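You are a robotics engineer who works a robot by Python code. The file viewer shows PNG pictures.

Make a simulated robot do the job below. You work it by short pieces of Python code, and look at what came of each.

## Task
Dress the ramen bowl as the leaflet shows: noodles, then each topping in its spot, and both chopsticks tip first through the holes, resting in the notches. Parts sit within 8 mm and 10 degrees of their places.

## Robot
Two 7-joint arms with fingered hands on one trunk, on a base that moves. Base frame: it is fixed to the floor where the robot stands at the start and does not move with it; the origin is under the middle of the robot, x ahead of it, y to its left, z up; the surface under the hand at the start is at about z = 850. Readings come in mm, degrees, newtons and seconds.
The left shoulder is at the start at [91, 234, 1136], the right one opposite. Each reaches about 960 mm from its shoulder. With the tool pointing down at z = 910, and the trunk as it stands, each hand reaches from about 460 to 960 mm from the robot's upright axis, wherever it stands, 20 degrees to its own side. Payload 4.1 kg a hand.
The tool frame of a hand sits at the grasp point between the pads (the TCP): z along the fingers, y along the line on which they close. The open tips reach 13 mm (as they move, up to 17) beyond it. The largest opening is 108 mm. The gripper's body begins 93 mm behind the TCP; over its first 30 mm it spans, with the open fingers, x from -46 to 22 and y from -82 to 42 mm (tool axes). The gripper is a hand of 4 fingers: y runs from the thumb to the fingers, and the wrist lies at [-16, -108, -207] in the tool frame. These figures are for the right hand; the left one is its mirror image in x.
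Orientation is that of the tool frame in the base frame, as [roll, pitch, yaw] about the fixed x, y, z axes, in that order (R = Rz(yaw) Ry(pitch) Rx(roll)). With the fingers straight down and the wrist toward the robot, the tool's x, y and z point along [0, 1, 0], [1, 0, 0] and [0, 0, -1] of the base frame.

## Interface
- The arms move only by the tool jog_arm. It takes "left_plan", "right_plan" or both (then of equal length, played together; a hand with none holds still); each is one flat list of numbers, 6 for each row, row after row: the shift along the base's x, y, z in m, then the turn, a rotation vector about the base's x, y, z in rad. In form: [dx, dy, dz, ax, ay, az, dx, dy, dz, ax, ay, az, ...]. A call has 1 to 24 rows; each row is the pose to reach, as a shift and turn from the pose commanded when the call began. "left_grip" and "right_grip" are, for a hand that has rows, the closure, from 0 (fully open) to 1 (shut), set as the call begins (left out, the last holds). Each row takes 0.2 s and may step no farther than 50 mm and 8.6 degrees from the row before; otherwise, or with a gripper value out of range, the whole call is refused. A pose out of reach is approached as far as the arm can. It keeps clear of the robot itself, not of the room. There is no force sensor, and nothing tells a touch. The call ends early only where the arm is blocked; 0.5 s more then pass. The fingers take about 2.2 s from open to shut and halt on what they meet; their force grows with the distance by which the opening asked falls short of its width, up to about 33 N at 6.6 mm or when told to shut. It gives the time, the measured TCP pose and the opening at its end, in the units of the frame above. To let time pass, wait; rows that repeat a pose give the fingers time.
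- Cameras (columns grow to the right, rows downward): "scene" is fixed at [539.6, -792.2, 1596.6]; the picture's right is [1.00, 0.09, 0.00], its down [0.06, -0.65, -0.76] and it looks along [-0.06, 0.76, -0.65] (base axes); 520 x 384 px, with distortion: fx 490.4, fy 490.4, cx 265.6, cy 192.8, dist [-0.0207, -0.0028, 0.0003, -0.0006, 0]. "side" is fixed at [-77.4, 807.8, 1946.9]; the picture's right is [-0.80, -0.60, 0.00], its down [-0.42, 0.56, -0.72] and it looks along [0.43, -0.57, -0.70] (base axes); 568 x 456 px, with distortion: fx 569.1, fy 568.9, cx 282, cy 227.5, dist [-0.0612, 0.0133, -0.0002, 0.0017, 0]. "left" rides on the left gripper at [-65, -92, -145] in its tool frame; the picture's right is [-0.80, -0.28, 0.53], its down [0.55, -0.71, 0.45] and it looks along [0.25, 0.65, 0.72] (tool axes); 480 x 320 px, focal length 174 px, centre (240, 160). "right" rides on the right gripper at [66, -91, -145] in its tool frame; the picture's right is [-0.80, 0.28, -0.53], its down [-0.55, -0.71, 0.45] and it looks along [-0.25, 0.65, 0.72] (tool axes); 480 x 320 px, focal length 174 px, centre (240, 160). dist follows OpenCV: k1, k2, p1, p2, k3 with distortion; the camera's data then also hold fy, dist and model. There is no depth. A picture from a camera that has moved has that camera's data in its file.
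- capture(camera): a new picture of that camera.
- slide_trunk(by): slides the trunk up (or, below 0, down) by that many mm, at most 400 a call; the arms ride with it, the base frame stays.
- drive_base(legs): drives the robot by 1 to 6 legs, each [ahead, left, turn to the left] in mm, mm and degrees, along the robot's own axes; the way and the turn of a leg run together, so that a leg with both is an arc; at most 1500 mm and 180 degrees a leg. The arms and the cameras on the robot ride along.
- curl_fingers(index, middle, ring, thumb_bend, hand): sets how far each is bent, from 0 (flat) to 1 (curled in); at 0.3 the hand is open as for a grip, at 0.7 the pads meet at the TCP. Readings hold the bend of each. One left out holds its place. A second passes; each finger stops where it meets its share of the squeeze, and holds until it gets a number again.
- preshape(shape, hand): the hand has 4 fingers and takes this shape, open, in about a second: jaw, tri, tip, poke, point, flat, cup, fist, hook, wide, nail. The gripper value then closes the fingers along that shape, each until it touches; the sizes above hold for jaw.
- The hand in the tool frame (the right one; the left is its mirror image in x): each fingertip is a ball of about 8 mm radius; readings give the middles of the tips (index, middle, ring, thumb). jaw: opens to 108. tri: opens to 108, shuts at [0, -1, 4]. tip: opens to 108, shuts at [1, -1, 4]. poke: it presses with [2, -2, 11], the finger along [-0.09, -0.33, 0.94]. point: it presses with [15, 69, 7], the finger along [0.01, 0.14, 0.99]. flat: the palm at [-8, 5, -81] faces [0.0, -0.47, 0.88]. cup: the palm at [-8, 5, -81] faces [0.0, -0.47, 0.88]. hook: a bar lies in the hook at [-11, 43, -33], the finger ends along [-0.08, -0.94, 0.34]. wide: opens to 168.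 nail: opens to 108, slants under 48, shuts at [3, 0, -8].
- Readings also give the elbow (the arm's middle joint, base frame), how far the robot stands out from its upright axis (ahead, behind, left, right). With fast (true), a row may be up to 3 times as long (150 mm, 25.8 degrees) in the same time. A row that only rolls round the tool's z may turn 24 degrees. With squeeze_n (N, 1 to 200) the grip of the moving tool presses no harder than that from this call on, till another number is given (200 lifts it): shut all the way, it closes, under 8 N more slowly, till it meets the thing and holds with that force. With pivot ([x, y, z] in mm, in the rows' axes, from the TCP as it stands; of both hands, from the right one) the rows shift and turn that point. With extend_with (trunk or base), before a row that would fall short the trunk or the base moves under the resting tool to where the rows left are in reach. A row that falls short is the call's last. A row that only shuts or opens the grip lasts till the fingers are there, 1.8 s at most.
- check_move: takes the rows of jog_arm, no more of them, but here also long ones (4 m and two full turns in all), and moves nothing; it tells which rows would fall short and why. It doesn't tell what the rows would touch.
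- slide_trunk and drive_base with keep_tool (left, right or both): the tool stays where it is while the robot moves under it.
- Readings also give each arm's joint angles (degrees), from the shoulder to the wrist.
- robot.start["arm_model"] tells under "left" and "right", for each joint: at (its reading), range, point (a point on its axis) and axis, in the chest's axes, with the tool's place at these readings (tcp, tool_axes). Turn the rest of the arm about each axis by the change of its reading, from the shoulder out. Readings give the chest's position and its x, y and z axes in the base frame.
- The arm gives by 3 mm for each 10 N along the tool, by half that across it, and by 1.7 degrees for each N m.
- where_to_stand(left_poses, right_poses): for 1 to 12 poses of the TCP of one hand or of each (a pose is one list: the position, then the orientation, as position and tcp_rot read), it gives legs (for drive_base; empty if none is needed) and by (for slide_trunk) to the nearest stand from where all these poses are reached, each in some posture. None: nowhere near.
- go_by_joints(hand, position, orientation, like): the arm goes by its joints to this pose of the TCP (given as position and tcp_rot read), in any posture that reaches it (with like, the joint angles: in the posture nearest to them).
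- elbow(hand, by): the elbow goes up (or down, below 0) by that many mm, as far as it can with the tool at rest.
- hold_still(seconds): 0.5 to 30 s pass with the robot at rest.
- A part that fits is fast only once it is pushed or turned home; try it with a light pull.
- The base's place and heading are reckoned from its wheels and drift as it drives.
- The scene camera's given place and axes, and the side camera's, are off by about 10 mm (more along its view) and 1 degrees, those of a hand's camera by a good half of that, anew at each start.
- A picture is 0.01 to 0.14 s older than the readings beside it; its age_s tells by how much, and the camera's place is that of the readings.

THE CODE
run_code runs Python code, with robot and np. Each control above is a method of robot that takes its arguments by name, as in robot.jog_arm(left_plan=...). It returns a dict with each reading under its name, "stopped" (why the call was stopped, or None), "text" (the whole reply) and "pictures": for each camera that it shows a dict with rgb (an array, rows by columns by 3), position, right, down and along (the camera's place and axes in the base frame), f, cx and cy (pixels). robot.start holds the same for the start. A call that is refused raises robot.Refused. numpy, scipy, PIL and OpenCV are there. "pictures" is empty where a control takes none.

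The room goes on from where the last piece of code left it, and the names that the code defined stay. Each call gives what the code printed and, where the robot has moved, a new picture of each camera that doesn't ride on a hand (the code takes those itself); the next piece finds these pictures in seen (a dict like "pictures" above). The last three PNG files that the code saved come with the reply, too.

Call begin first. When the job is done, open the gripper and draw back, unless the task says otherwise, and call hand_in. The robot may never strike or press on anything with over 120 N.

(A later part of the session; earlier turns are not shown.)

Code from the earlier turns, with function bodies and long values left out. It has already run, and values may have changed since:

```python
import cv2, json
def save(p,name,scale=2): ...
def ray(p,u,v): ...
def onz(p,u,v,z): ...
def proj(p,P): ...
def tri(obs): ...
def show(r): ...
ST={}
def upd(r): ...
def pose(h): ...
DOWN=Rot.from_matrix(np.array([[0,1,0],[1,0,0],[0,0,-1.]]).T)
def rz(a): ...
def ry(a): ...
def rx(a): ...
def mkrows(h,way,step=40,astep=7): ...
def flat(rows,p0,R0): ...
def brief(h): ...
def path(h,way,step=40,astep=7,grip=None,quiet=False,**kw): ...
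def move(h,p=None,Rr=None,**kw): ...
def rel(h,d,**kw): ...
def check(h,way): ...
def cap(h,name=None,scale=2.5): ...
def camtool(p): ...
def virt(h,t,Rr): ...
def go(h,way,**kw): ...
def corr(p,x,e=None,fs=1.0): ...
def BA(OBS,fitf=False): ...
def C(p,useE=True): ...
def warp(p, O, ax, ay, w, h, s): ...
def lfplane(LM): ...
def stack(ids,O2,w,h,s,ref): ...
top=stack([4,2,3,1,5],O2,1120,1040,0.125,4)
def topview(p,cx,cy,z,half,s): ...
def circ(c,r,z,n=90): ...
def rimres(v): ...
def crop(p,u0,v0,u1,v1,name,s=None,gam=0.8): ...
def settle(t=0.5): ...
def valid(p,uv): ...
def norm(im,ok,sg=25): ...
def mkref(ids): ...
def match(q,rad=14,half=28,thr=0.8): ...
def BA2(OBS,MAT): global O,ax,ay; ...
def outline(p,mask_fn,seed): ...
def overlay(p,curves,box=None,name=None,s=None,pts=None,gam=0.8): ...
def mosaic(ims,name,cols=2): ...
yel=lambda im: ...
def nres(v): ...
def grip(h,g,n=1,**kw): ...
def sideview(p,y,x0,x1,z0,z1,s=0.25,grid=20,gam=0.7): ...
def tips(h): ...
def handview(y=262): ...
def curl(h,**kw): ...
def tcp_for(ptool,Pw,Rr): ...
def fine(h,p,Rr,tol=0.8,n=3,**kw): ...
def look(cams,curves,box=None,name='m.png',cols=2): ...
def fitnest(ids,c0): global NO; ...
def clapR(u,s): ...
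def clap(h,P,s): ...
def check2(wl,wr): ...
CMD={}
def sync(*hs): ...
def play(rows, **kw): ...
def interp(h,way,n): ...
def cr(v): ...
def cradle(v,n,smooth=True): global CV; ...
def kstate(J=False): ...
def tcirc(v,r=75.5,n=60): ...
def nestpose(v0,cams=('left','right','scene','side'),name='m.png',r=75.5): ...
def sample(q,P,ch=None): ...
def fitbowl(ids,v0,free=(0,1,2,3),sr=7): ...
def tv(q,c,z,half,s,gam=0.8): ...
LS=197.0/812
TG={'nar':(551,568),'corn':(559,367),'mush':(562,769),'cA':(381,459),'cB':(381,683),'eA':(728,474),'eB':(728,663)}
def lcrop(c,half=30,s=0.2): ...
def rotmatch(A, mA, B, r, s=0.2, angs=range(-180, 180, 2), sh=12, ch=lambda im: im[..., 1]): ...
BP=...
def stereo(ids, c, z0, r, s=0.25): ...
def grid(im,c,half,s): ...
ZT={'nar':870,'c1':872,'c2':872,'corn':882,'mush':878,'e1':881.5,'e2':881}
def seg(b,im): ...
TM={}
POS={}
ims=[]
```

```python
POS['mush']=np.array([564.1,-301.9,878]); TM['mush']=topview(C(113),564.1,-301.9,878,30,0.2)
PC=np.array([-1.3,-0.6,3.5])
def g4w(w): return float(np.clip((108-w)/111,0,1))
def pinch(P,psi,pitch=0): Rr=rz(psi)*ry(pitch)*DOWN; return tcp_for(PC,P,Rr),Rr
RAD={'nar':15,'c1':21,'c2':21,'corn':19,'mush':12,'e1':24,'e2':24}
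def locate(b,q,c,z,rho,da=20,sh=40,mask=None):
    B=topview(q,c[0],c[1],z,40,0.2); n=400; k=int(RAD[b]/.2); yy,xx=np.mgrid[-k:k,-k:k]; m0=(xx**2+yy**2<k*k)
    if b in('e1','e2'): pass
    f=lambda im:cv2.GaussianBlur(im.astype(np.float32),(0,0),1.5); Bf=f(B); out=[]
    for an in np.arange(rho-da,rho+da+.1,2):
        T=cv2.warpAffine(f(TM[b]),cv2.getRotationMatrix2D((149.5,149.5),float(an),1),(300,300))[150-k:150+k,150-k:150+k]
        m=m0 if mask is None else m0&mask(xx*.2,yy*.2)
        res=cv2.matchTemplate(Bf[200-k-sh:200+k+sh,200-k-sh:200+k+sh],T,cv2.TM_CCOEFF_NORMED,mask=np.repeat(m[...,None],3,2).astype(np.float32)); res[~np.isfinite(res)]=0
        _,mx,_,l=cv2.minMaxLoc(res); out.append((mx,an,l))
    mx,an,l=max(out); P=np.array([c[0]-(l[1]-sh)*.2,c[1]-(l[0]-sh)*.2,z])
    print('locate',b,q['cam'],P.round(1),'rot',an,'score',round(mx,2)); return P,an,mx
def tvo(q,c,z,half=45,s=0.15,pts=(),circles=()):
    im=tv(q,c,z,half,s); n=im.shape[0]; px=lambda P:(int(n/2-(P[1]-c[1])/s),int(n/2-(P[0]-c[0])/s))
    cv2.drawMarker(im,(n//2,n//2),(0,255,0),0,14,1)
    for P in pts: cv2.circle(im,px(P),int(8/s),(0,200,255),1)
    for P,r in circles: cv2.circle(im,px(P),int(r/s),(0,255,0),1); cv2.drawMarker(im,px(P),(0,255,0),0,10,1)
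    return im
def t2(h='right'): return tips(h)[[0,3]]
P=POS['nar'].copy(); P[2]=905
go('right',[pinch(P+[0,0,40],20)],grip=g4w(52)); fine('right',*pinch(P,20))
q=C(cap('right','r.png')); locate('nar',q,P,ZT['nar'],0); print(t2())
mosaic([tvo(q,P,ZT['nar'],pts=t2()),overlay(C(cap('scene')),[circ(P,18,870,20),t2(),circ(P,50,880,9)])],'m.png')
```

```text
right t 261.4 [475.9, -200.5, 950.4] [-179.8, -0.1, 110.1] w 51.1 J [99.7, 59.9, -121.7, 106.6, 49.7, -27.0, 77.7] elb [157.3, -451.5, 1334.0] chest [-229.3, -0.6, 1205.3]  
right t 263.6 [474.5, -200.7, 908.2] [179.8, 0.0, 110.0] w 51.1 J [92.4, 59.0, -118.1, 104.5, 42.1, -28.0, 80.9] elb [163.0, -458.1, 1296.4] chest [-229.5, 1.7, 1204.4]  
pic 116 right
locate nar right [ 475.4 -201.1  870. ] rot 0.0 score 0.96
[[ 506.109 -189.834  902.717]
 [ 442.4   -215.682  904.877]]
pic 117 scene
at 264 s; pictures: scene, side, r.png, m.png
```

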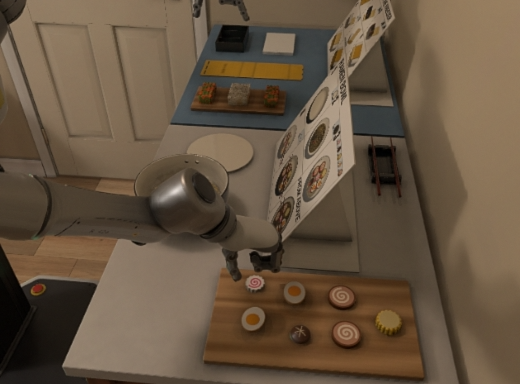

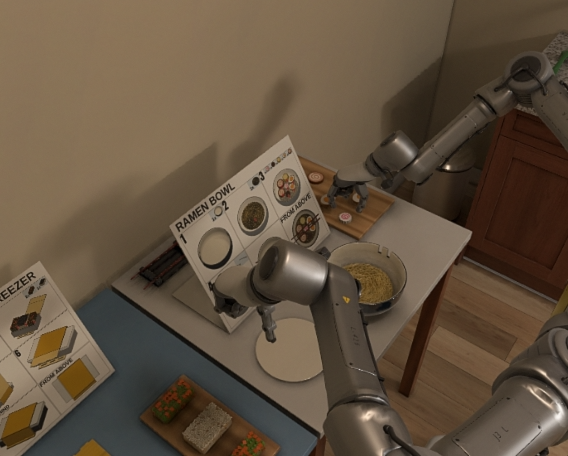

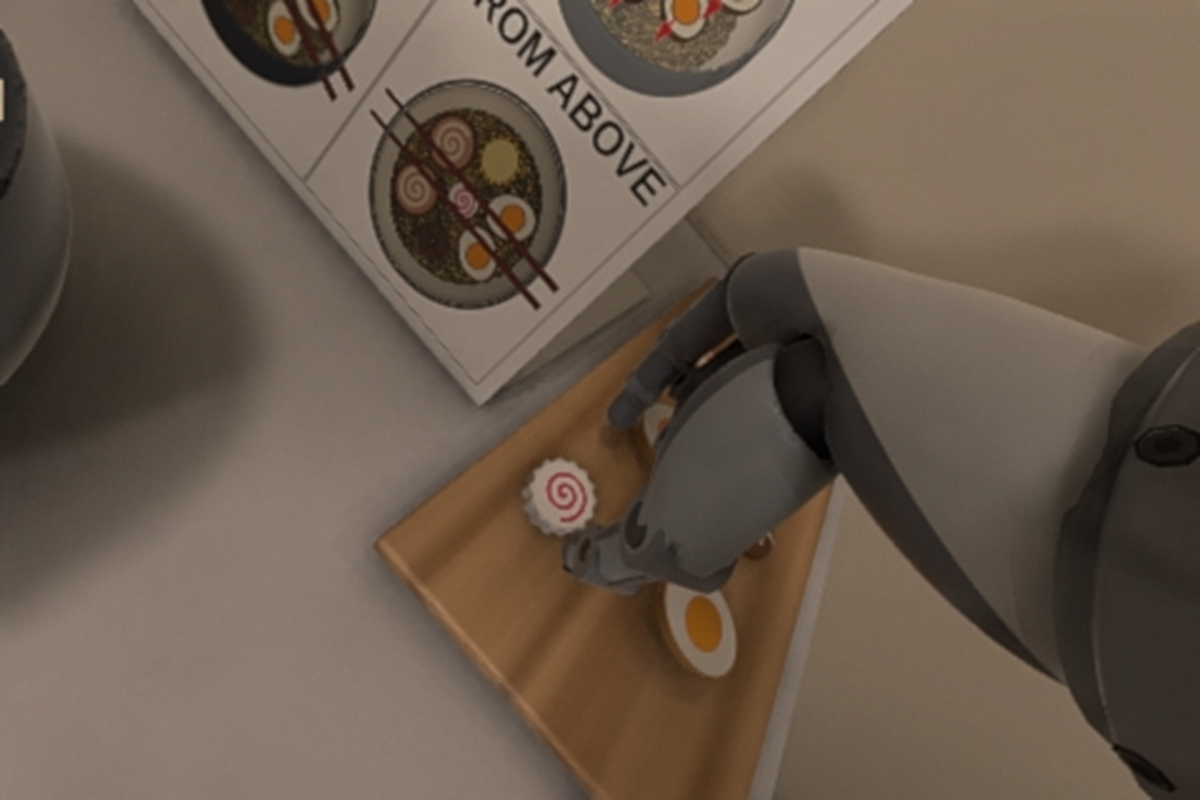

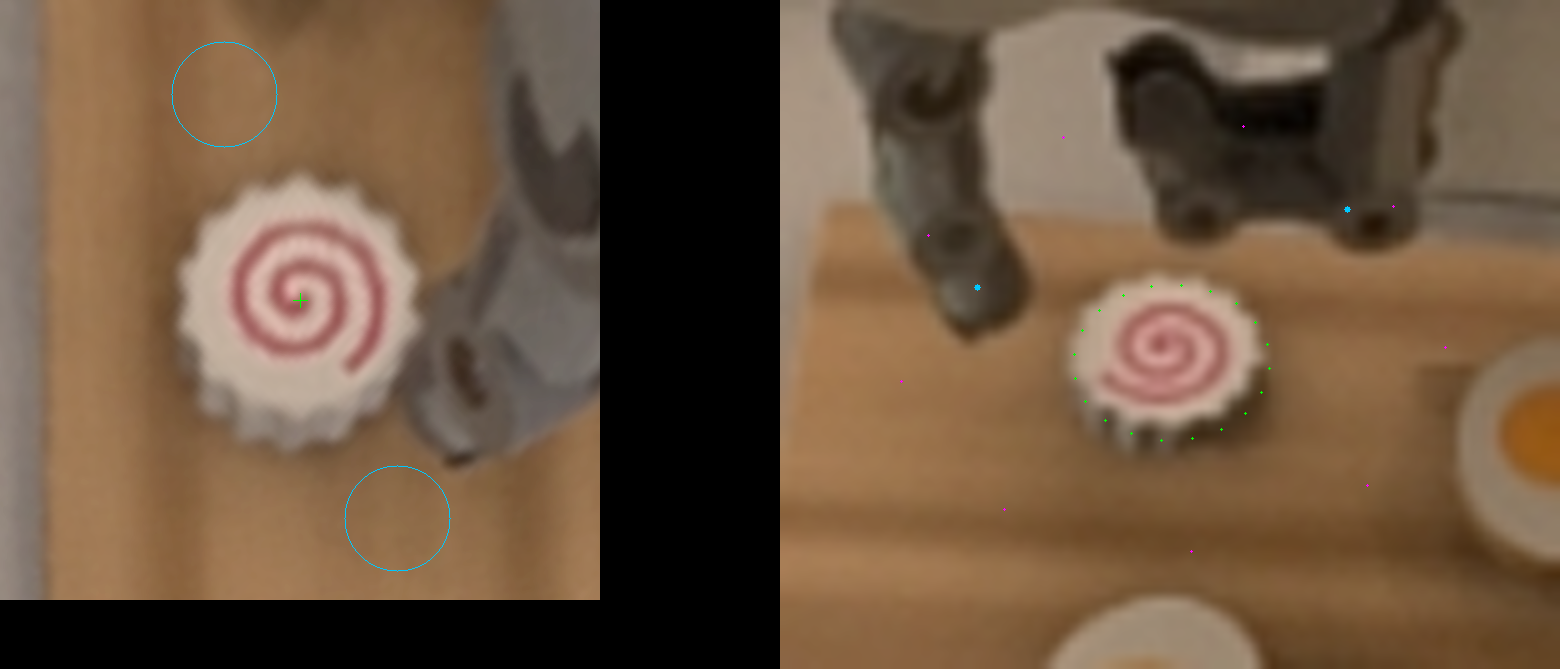

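```python
def cmove(h,p,Rr=None,step=8,**kw):
    p=np.array(p,float); Rr=CMD[h][1] if Rr is None else Rr
    n=int(max(1,np.ceil(np.linalg.norm(p-CMD[h][0])/step),np.ceil(np.degrees((Rr*CMD[h][1].inv()).magnitude())/min(7,step))))
    return play({h:interp(h,(p,Rr),n)},**kw)
def err(h): t,Q=pose(h); return (t-CMD[h][0]).round(1),np.degrees((Q*CMD[h][1].inv()).as_rotvec()).round(1)
P=np.array([475.3,-201,905.]); sync('right')
for z in (876,872,870,868,866,864.5):
    P[2]=z; cmove('right',*pinch(P,20)); settle(); print(z,err('right'),t2()[:,2],ST['right_fingertips'][0],ST['right_fingertips'][3])
    if err('right')[0][2]>2.5: break
q=C(cap('right'))
mosaic([tvo(q,P,ZT['nar'],pts=t2()),overlay(C(cap('scene')),[circ(P,18,870,20),t2(),circ(P,50,880,9)])],'m.png')
```

```text
876 (array([ 0.7,  0.5, -0.3]), array([-0. , -0.2,  0.1])) [873.718 875.882] [-0.6, 33.4, 5.6] [-3.1, -35.3, 3.2]
872 (array([-0.1,  0.4,  0.8]), array([ 0.1, -0.4,  0.1])) [872.239 872.854] [0.1, 34.2, 4.3] [-3.1, -35.3, 3.2]
870 (array([-0.3,  0.2,  2.3]), array([ 0. , -0. ,  0.1])) [872.  872.6] [0.4, 34.5, 3.8] [-3.1, -35.3, 3.2]
868 (array([1.3, 1.4, 4.4]), array([-0.2, -0.2, -0.1])) [872.461 873.148] [-0.3, 34.4, 3.5] [-2.4, -34.5, 2.7]
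pic 118 right
pic 119 scene
at 268 s; pictures: scene, side, m.png
```

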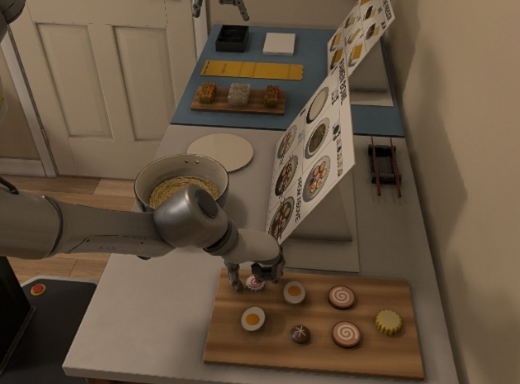

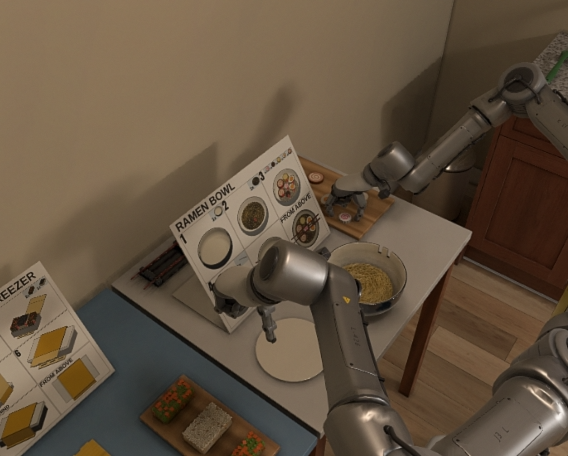

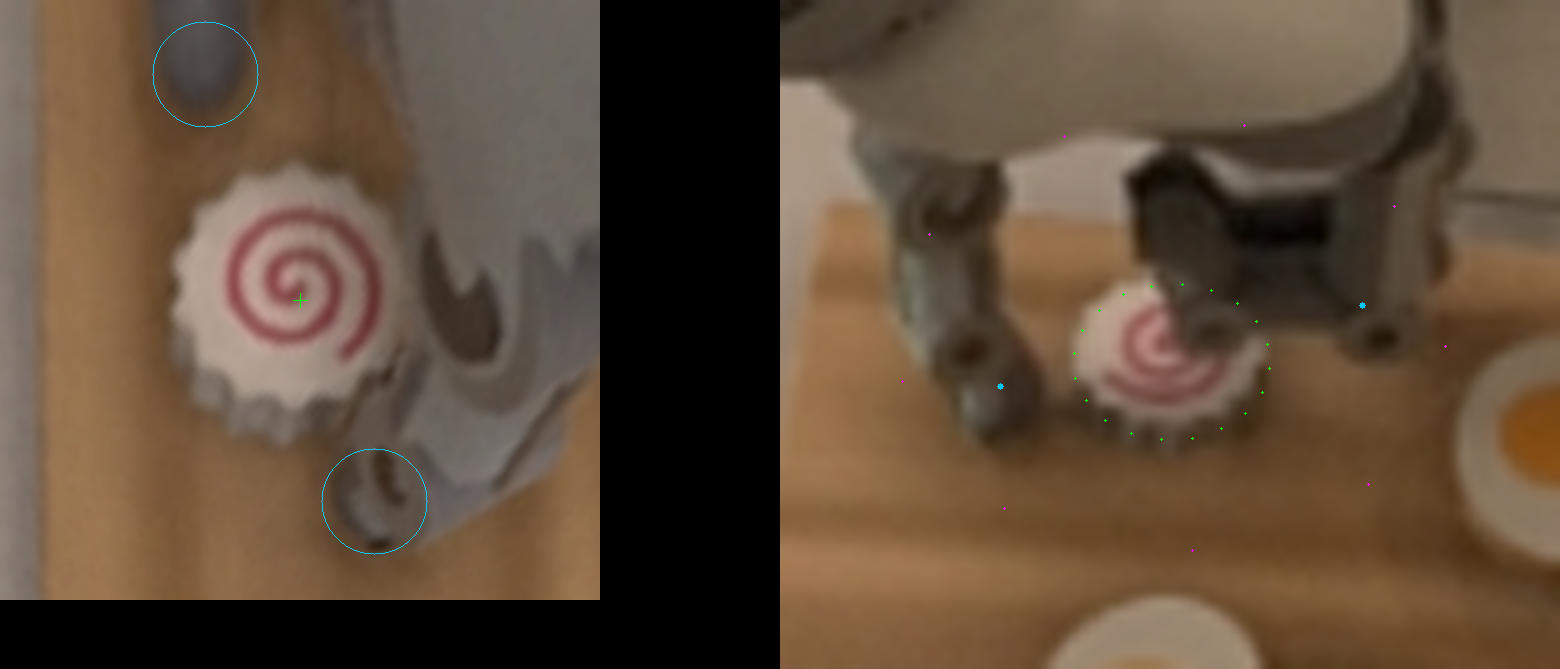

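```python
P[2]=873; cmove('right',*pinch(P,20)); settle(); print(err('right'),t2())
grip('right',1.0,1,squeeze_n=6); settle(1); print(ST['right_width'],t2(),err('right'))
P[2]=888; cmove('right',*pinch(P,20),step=4); settle(); print(ST['right_width'],t2())
q=C(cap('right')); qs=C(cap('scene'))
locate('nar',q,P,888,0); locate('nar',qs,P,888,0)
mosaic([tvo(q,P,888,pts=t2()),overlay(qs,[circ(P,18,888,20),t2(),circ(P,50,880,9)])],'m.png')
```

```text
(array([ 0.3, -0.2,  1.8]), array([-0.2, -0.1, -0.1])) [[ 507.71  -188.337  873.5  ]
 [ 443.028 -214.721  875.61 ]]
right grip 1.0 w 34.1 [0.6, 0.95, 0.96, 0.56] [[0.0, 21.1, 4.3], [-9.1, -3.9, -54.8], [-26.5, -7.6, -62.6], [-1.8, -26.6, 2.9]] 
32.6 [[ 495.445 -192.632  874.4  ]
 [ 451.547 -210.326  875.806]] (array([ 0.2, -0.2,  2.2]), array([-0.2, -0.1, -0.1]))
9.5 [[ 484.228 -195.744  886.896]
 [ 461.598 -205.207  888.2  ]]
pic 120 right
pic 121 scene
locate nar right [ 483.3 -206.8  888. ] rot 2.0 score 0.23
locate nar scene [ 483.1 -193.   888. ] rot 20.0 score 0.2
at 275 s; pictures: scene, side, m.png
```

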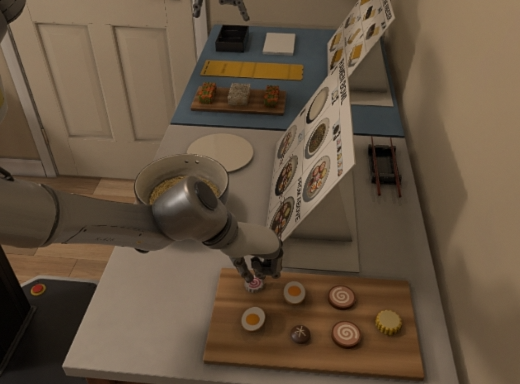

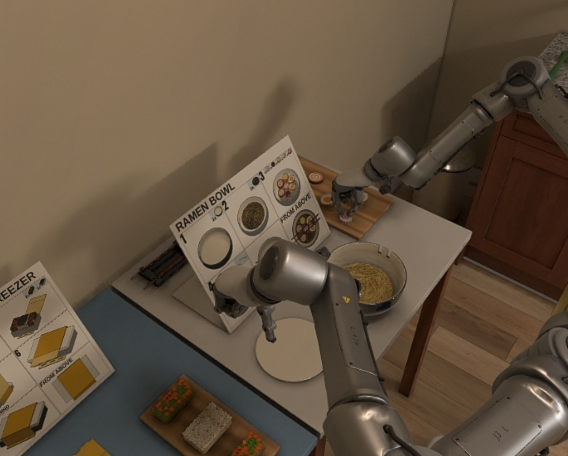

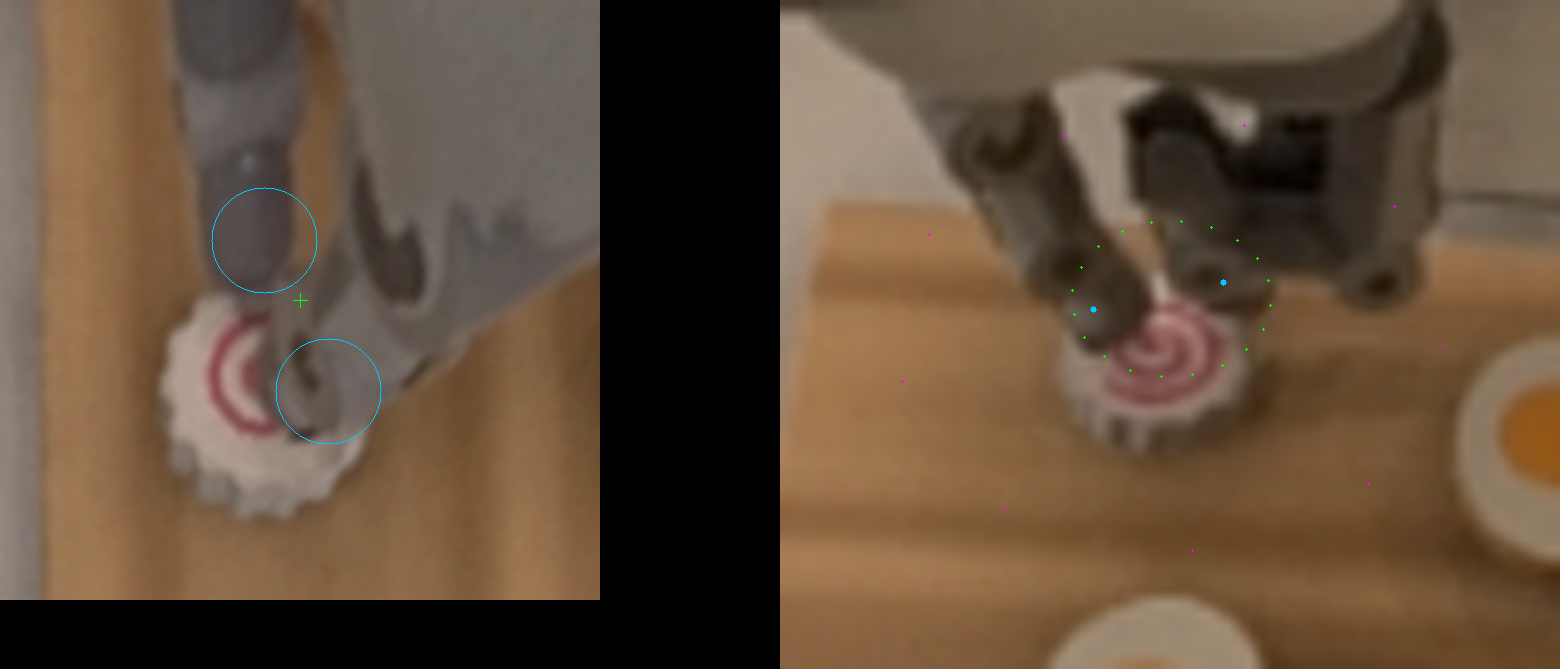

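```python
rel('right',[0,0,80],grip=g4w(50),squeeze_n=200)
Rv=rz(55)*ry(-35)*DOWN
go('right',[([400,-200,1060],rz(35)*ry(-10)*DOWN),([400,-10,1060],Rv)])
go('left',[([340,200,1100],DOWN),([310,90,1065],DOWN)]); settle()
def handview2():
    p=cap('right'); t,_=pose('left'); x0,z1=t[0]-60,t[2]+60
    im=sideview(C(p),t[1],x0,x0+120,z1-90,z1,0.22,grid=10)
    for T in t2('left'): cv2.circle(im,(int((T[0]-x0)/.22),int((z1-T[2])/.22)),36,(255,0,0),1)
    return im
ims=[]
for sh,ws in (('tip',(50,36)),('nail',(56,48,36,10))):
    upd(robot.preshape(shape=sh,hand='left'))
    for w in ws:
        grip('left',g4w(w),3); settle(1); print(sh,w,ST['left_width'],ST['left_fingertips'][0],ST['left_fingertips'][3]); ims.append(handview2())
mosaic(ims,'m.png',3); print(pose('left')[0])
```

```text
right t 275.6 [476.8, -197.5, 973.1] [-180.0, 0.1, 109.9] w 45.8 J [102.8, 60.5, -122.3, 107.7, 53.0, -27.5, 76.0] elb [150.7, -447.7, 1347.6] chest [-229.3, 0.6, 1204.7]  
right t 277.7 [400.2, -10.8, 1059.2] [145.3, 0.2, 144.6] w 49.9 J [69.9, 60.6, -81.3, 117.3, 4.7, -16.9, 79.9] elb [141.3, -493.7, 1193.5] chest [-228.7, 1.7, 1207.0]  
left t 280.5 [308.9, 90.3, 1063.9] [179.9, 0.0, 90.1] w 105.1 J [105.3, 59.2, -99.5, 139.9, 57.2, -74.3, 111.1] elb [152.3, 430.8, 1373.8] chest [-229.6, -1.4, 1204.2]  
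left grip 0.5225225225225225 w 51.6 [0.51, 0.93, 0.95, 0.51] [[0.7, 32.9, 4.2], [9.2, -4.0, -50.7], [27.1, -8.0, -60.1], [3.1, -34.8, 2.5]] 
tip 50 51.6 [0.7, 32.9, 4.2] [3.1, -34.8, 2.5]
pic 122 right
left grip 0.6486486486486487 w 38.4 [0.56, 0.93, 0.95, 0.56] [[-0.4, 27.3, 4.2], [10.3, -3.9, -50.6], [27.1, -8.0, -60.1], [1.9, -27.1, 3.1]] 
tip 36 38.5 [-0.4, 27.3, 4.2] [1.9, -27.1, 3.1]
pic 123 right
left grip 0.46846846846846846 w 55.8 [0.52, 0.93, 0.95, 0.29] [[-0.3, 36.5, -3.2], [8.8, -4.5, -51.2], [27.1, -7.4, -59.7], [2.8, -37.7, -3.6]] 
nail 56 56.1 [-0.3, 36.5, -3.2] [2.8, -37.7, -3.6]
pic 124 right
left grip 0.5405405405405406 w 49.1 [0.57, 0.93, 0.95, 0.25] [[-0.3, 32.7, -8.0], [8.8, -4.5, -51.2], [26.8, -7.8, -60.3], [2.1, -32.9, -8.3]] 
nail 48 49.1 [-0.3, 32.7, -8.0] [2.1, -32.9, -8.3]
pic 125 right
left grip 0.6486486486486487 w 38.9 [0.62, 0.93, 0.95, 0.31] [[-1.4, 27.2, -7.5], [8.8, -4.5, -51.2], [26.8, -7.8, -60.3], [0.9, -28.1, -9.2]] 
nail 36 38.9 [-1.4, 27.2, -7.5] [0.9, -28.1, -9.2]
pic 126 right
left grip 0.8828828828828829 w 11.4 [0.72, 0.93, 0.95, 0.29] [[-1.8, 13.8, -6.8], [8.8, -4.5, -51.2], [27.1, -6.6, -60.5], [-0.6, -13.8, -8.0]] 
nail 10 11.8 [-1.8, 13.8, -6.8] [-1.8, -14.6, -8.5]
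pic 127 right
[ 308.5   89.9 1062.9]
at 299 s; pictures: scene, side, m.png
```

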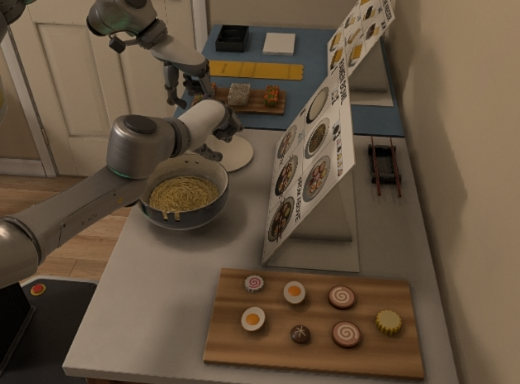

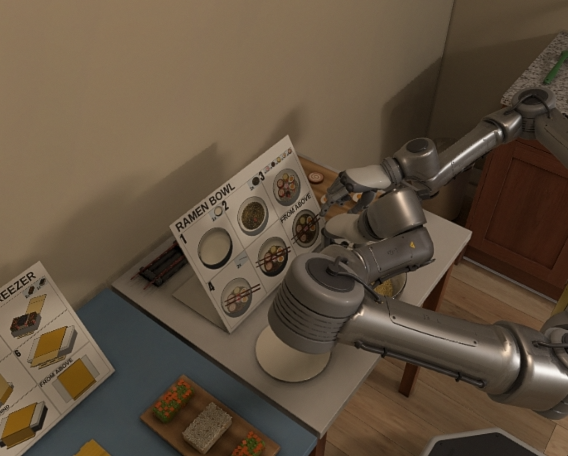

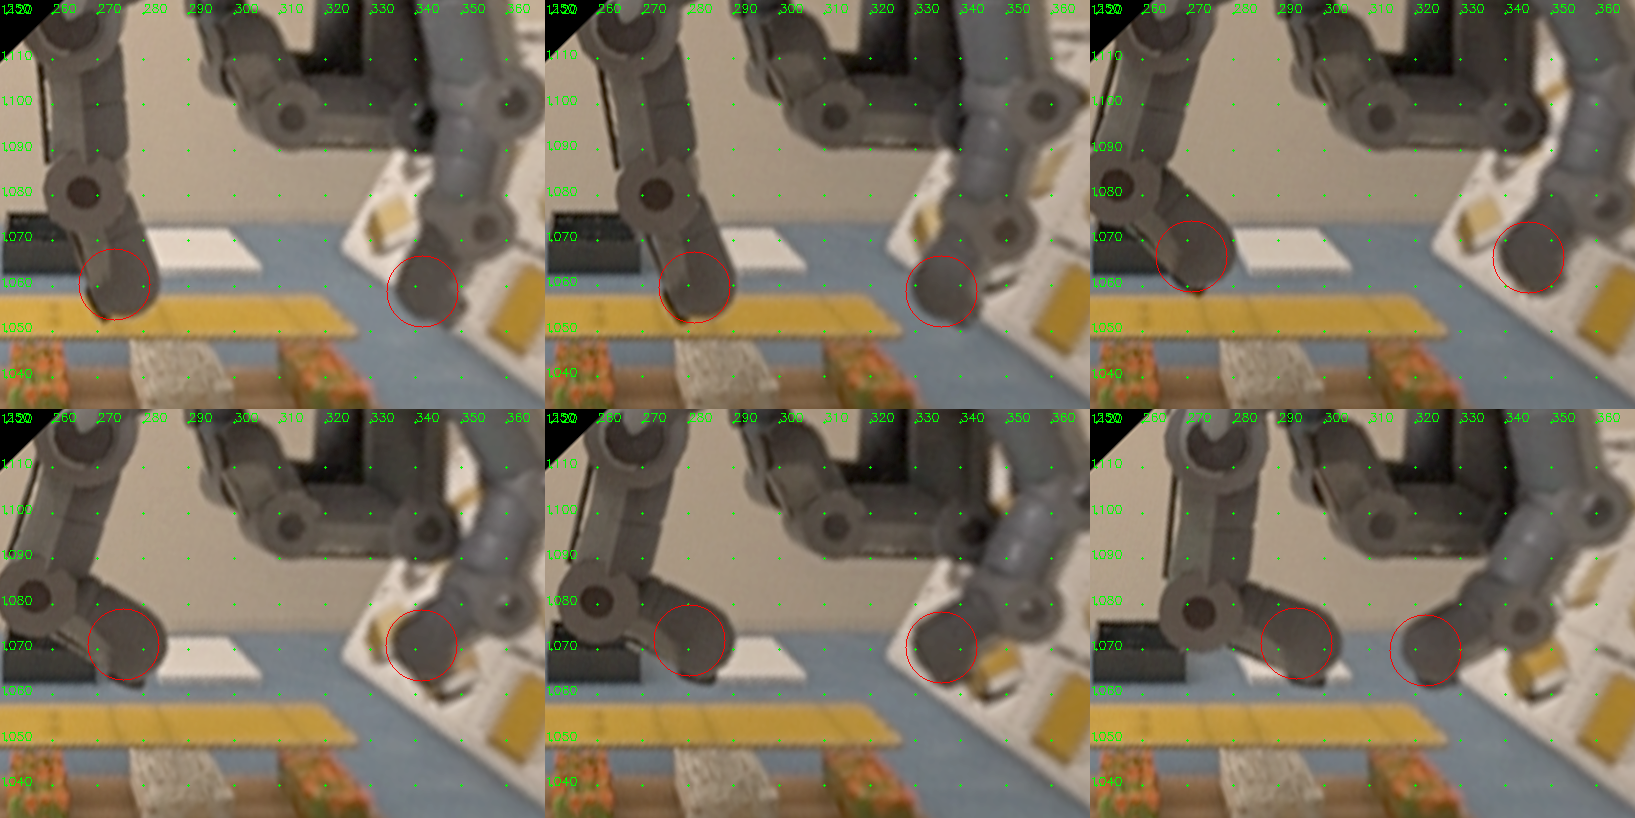

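```python
go('left',[([330,260,1100],DOWN),([330,340,1130],DOWN)])
P=np.array([475.3,-201,905.])
go('right',[([400,-200,1060],rz(35)*ry(-10)*DOWN),pinch(P+[0,0,40],20,-1.5)],grip=g4w(46)); fine('right',*pinch(P,20,-1.5))
q=C(cap('right')); Pn,an,_=locate('nar',q,P,872,0,da=40); print(t2())
mosaic([tvo(q,P,872,pts=t2())],'m.png')
```

```text
left t 301.8 [331.0, 341.3, 1131.9] [179.9, 0.0, 90.1] w 11.8 J [106.2, 96.5, -100.2, 134.8, 71.0, -59.3, 67.9] elb [-47.4, 578.2, 1369.0] chest [-230.6, 1.0, 1206.3]  
right t 304.6 [475.7, -201.0, 950.1] [178.5, 0.0, 110.6] w 48.0 J [97.9, 60.9, -120.5, 106.9, 44.9, -27.0, 80.2] elb [150.9, -459.3, 1325.5] chest [-229.3, 0.4, 1206.8]  
right t 306.1 [475.4, -199.2, 907.9] [178.5, 0.0, 110.0] w 48.0 J [90.9, 59.3, -117.1, 104.5, 38.6, -28.2, 83.1] elb [161.3, -461.5, 1286.0] chest [-228.9, -0.5, 1206.4]  
pic 128 right
locate nar right [ 473.7 -200.2  872. ] rot 14.0 score 0.74
[[ 505.102 -189.347  905.218]
 [ 446.92  -212.545  904.679]]
at 306 s; pictures: scene, side, m.png
```

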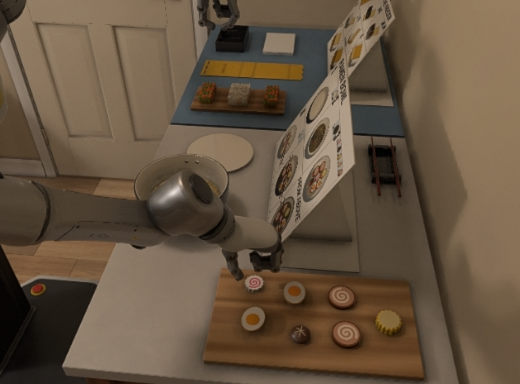

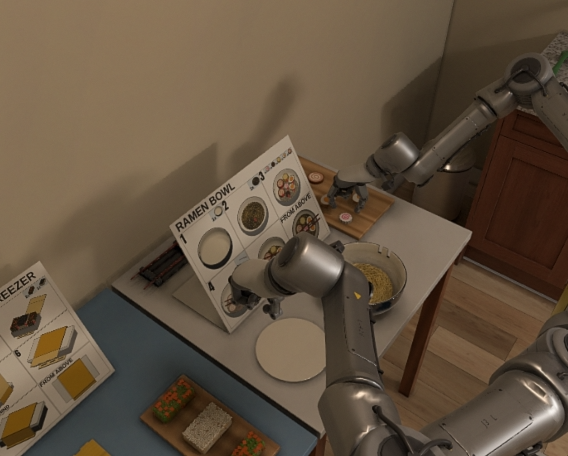

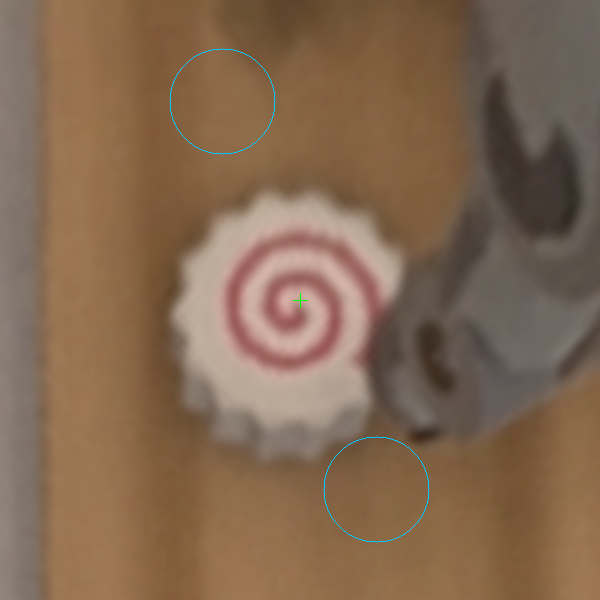

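```python
def mid(h='right'): return t2(h).mean(0)
def center_xy(P,h='right'):
    # shift the command so that the middle of the two tips stands over P
    d=np.array(P,float)-mid(h); d[2]=0
    if np.linalg.norm(d)>0.9: cmove(h,CMD[h][0]+d); settle()
def zto(z,h='right',step=8):
    d=z-mid(h)[2]; cmove(h,CMD[h][0]+[0,0,d],step=step); settle()
sync('right'); zto(884); center_xy(Pn); zto(876); center_xy(Pn); print(t2(),err('right'))
z0=mid()[2]; cmove('right',CMD['right'][0]+[0,0,870.5-z0],step=2); settle(); print(t2(),err('right'))
grip('right',1.0,1,squeeze_n=9); settle(1); print(ST['right_width'],t2(),err('right'))
q=C(cap('right')); qs=C(cap('scene'))
mosaic([tvo(q,Pn,872,pts=t2()),overlay(qs,[circ(Pn,18,872,20),t2(),circ(Pn,50,880,9)])],'m.png')
```

```text
[[ 502.602 -188.047  876.618]
 [ 444.42  -211.245  876.079]] (array([-0.3, -0.5,  1.3]), array([0., 0., 0.]))
[[ 502.469 -188.597  874.249]
 [ 444.084 -211.287  874.028]] (array([-0.5, -0.8,  4.9]), array([ 0.2,  0.4, -0.5]))
right grip 1.0 w 31.4 [0.63, 0.96, 0.98, 0.55] [[1.2, 16.4, 3.3], [-9.5, -4.4, -56.5], [-26.7, -7.2, -64.2], [-2.7, -30.1, 2.9]] 
30.9 [[ 488.024 -191.945  873.568]
 [ 444.964 -209.697  874.742]] (array([-1.2, -0.7,  5.1]), array([-0.3,  0.5, -0.3]))
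pic 129 right
pic 130 scene
at 315 s; pictures: scene, side, m.png
```

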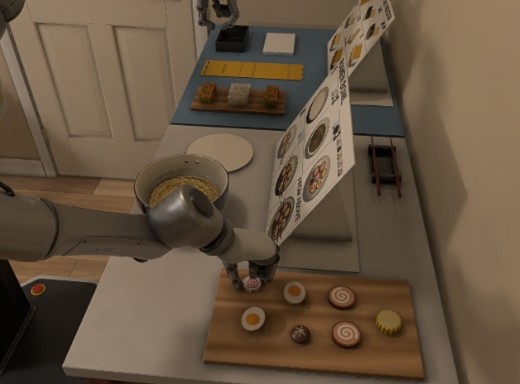

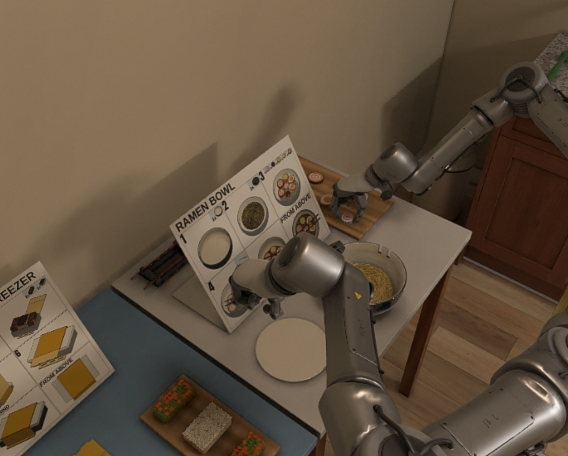

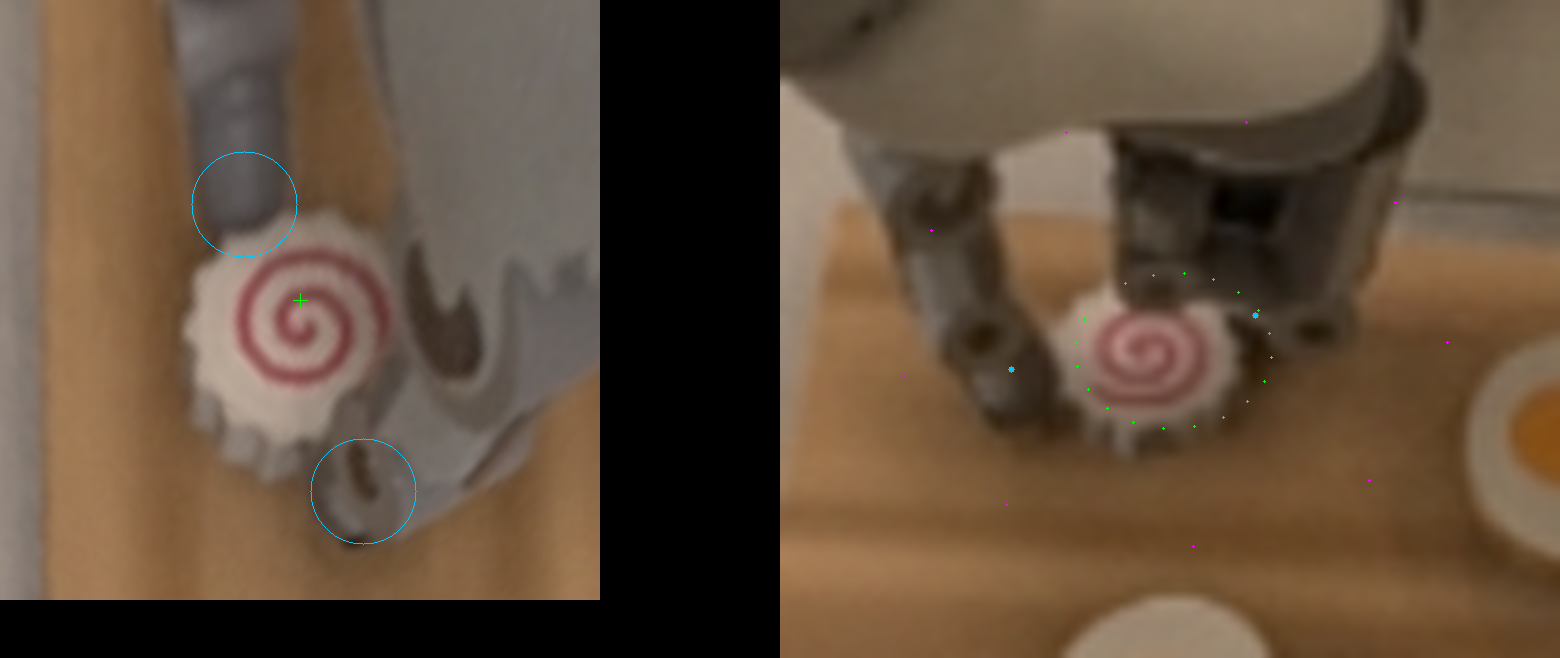

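```python
cmove('right',CMD['right'][0]+[0,0,3.5],step=1); settle(1); print(ST['right_width'],t2(),err('right'))
cmove('right',CMD['right'][0]+[0,0,14],step=2); settle(1); print(ST['right_width'],t2(),err('right'))
q=C(cap('right')); qs=C(cap('scene')); M=mid()
mosaic([tvo(q,M,M[2],pts=t2()),overlay(qs,[circ(M,18,M[2],20),t2(),circ(M,50,880,9)])],'m.png')
```

```text
30.8 [[ 489.454 -193.074  874.412]
 [ 447.387 -210.898  874.473]] (array([-0.8, -2. ,  2.4]), array([ 0. ,  0.2, -0.3]))
24.1 [[ 490.189 -192.485  885.829]
 [ 452.083 -207.434  885.827]] (array([ 0.4, -1. ,  0.5]), array([ 0.1,  0.1, -0.4]))
pic 131 right
pic 132 scene
at 320 s; pictures: scene, side, m.png
```

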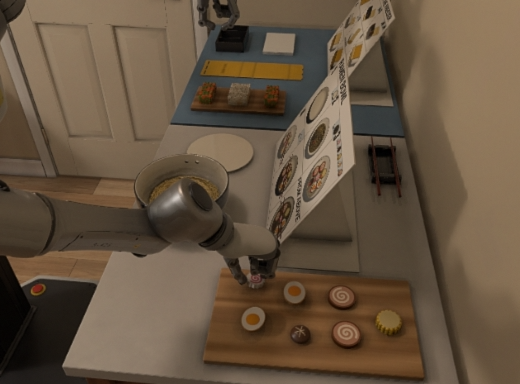

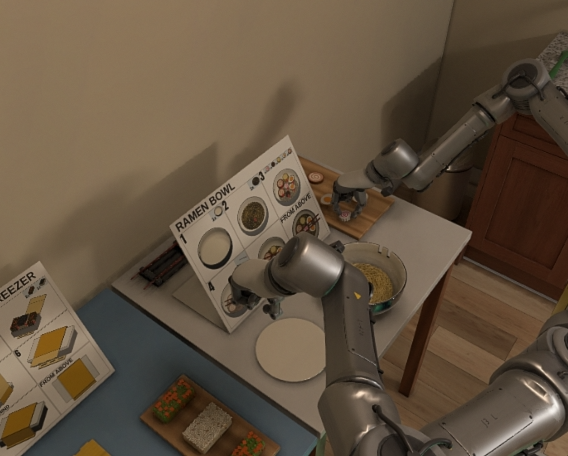

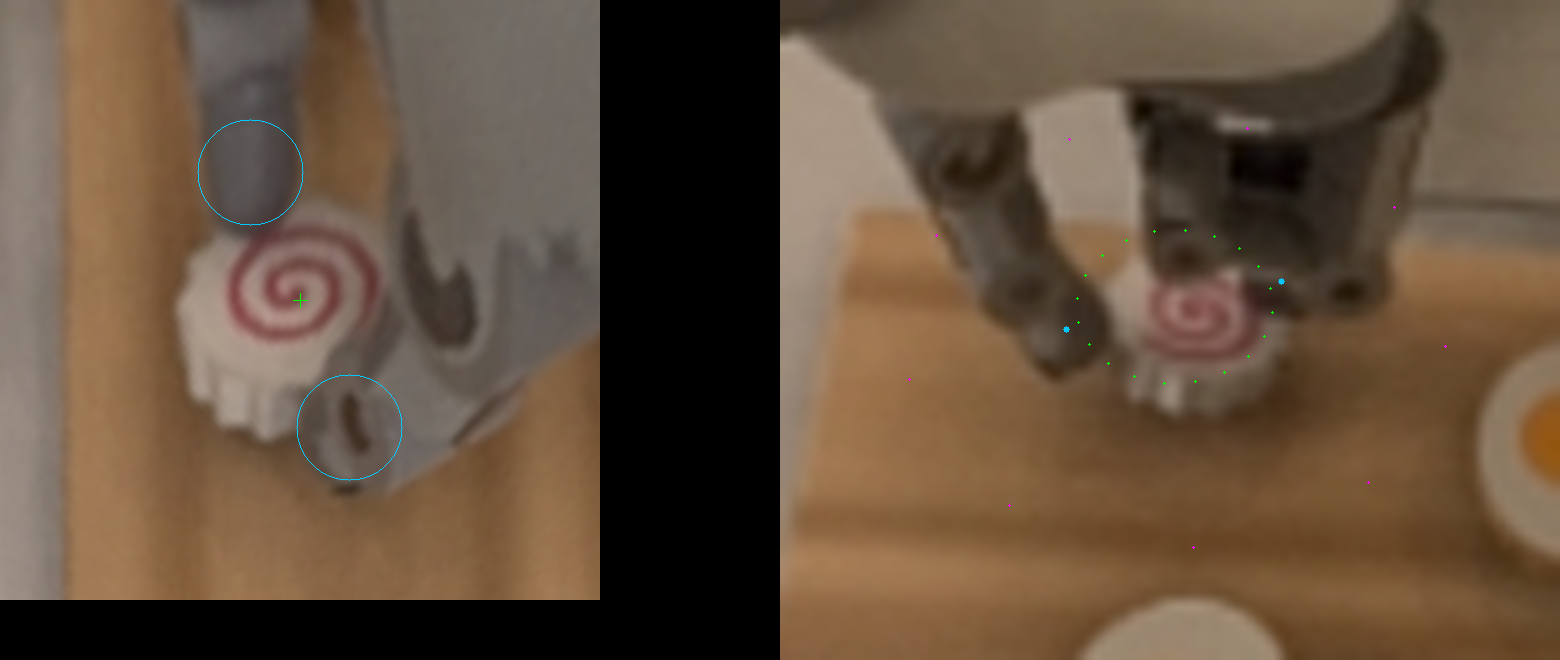

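```python
cmove('right',CMD['right'][0]+[0,0,-7],step=3); print(ST['right_width'])
grip('right',g4w(48),2); settle()
cmove('right',CMD['right'][0]+[0,0,40],step=10)
upd(robot.preshape(shape='nail',hand='right')); grip('right',g4w(46),3,squeeze_n=200); settle(1); print(ST['right_fingertips'])
q=C(cap('right')); qs=C(cap('scene')); Pn,an,_=locate('nar',q,Pn,872,0,da=60); locate('nar',qs,Pn,872,an,da=20)
mosaic([tvo(q,Pn,872,pts=t2()),overlay(qs,[circ(Pn,18,872,20),circ(Pn,18,863,20),circ(Pn,50,880,9)])],'m.png')
```

```text
24.2
right grip 0.5405405405405406 w 51.0 [0.51, 0.93, 0.95, 0.51] [[0.4, 33.9, 4.0], [-9.3, -4.2, -51.5], [-27.1, -7.2, -60.2], [-3.9, -33.3, 2.2]] 
right grip 0.5585585585585585 w 47.9 [0.58, 0.93, 0.95, 0.31] [[-0.3, 31.0, -7.4], [-9.3, -4.2, -50.6], [-27.4, -7.0, -58.4], [-2.2, -31.6, -9.2]] 
[[-0.3, 31.0, -7.4], [-9.3, -4.2, -50.6], [-27.4, -7.0, -58.4], [-2.2, -31.6, -9.2]]
pic 133 right
pic 134 scene
locate nar right [ 475.1 -199.4  872. ] rot 10.0 score 0.95
locate nar scene [ 474.3 -198.6  872. ] rot 8.0 score 0.9
at 330 s; pictures: scene, side, m.png
```

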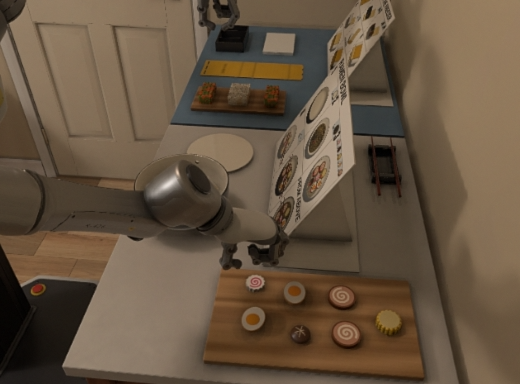

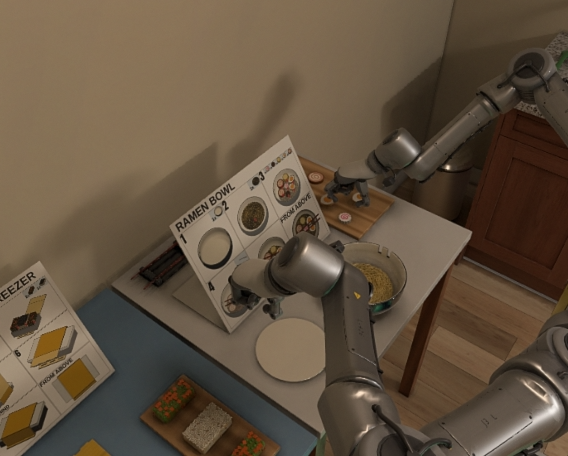

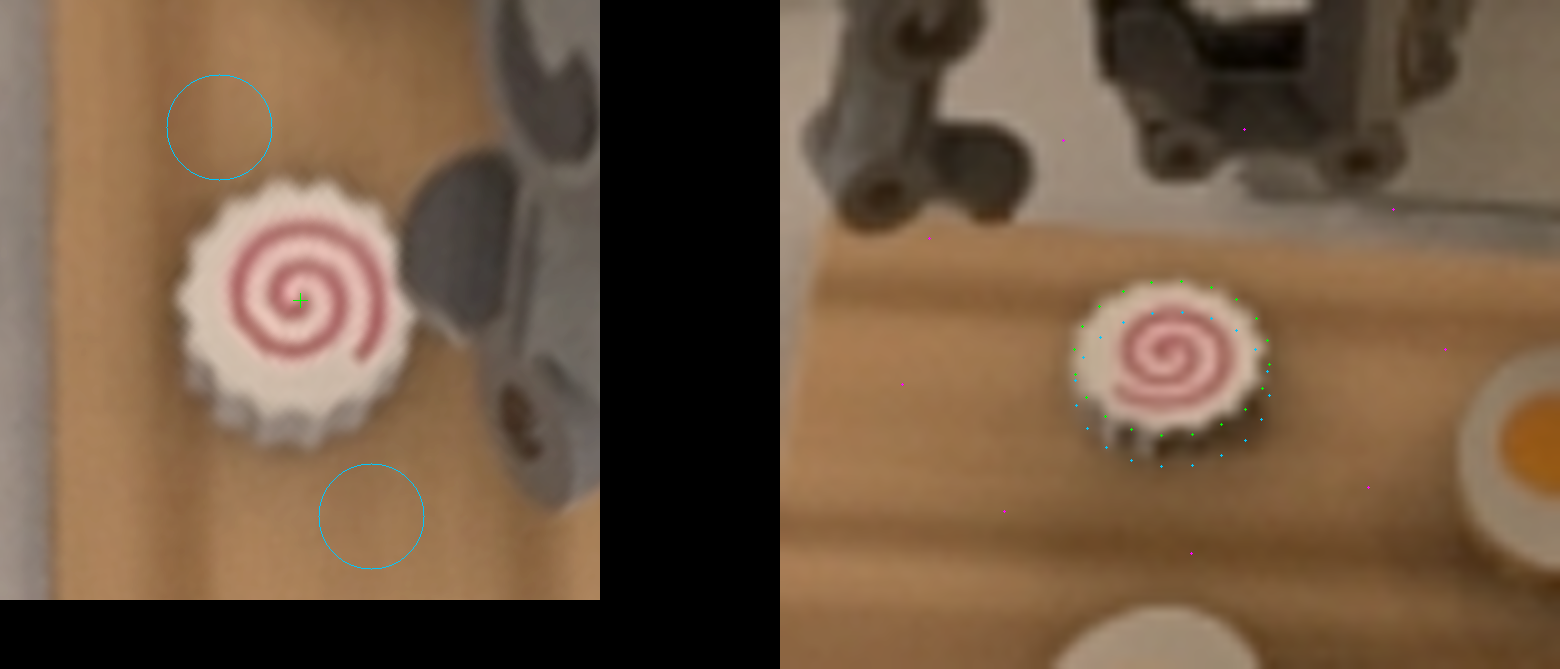

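```python
def touch(zstart,zmin,h='right',step=1.5,lim=1.8):
    # go down in small steps until the tool stops following
    zto(zstart,h); e0=err(h)[0][2]; zc=mid(h)[2]
    while zc>zmin:
        cmove(h,CMD[h][0]+[0,0,-step]); zc-=step; settle(); e=err(h)[0][2]-e0
        print('  cmd',round(zc,1),'tips',t2(h)[:,2].round(1),'e',round(e,1))
        if e>lim: return True
    return False
sync('right'); zto(890); center_xy(Pn); zto(880); center_xy(Pn); touch(876,864)
grip('right',1.0,1,squeeze_n=5); settle(1); print(ST['right_width'],t2(),err('right'))
q=C(cap('right')); qs=C(cap('scene'))
mosaic([tvo(q,Pn,872,pts=t2()),overlay(qs,[circ(Pn,18,872,20),t2(),circ(Pn,50,880,9)])],'m.png')
```

```text
cmd 875.6 tips [875.9 876.1] e 0.4
  cmd 874.1 tips [873.5 873.7] e -0.5
  cmd 872.6 tips [872.3 871.6] e -0.2
  cmd 871.1 tips [872.3 871.8] e 1.4
  cmd 869.6 tips [873.1 872.7] e 3.8
right grip 1.0 w 33.2 [0.68, 0.93, 0.95, 0.3] [[1.4, 20.9, -8.0], [-8.7, -3.9, -50.2], [-26.5, -6.5, -60.2], [-1.0, -26.5, -9.9]] 
32.8 [[ 493.405 -189.634  872.552]
 [ 449.325 -207.881  873.697]] (array([0.8, 0.7, 2.2]), array([ 0.1, -0.1, -0. ]))
pic 135 right
pic 136 scene
at 343 s; pictures: scene, side, m.png
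```

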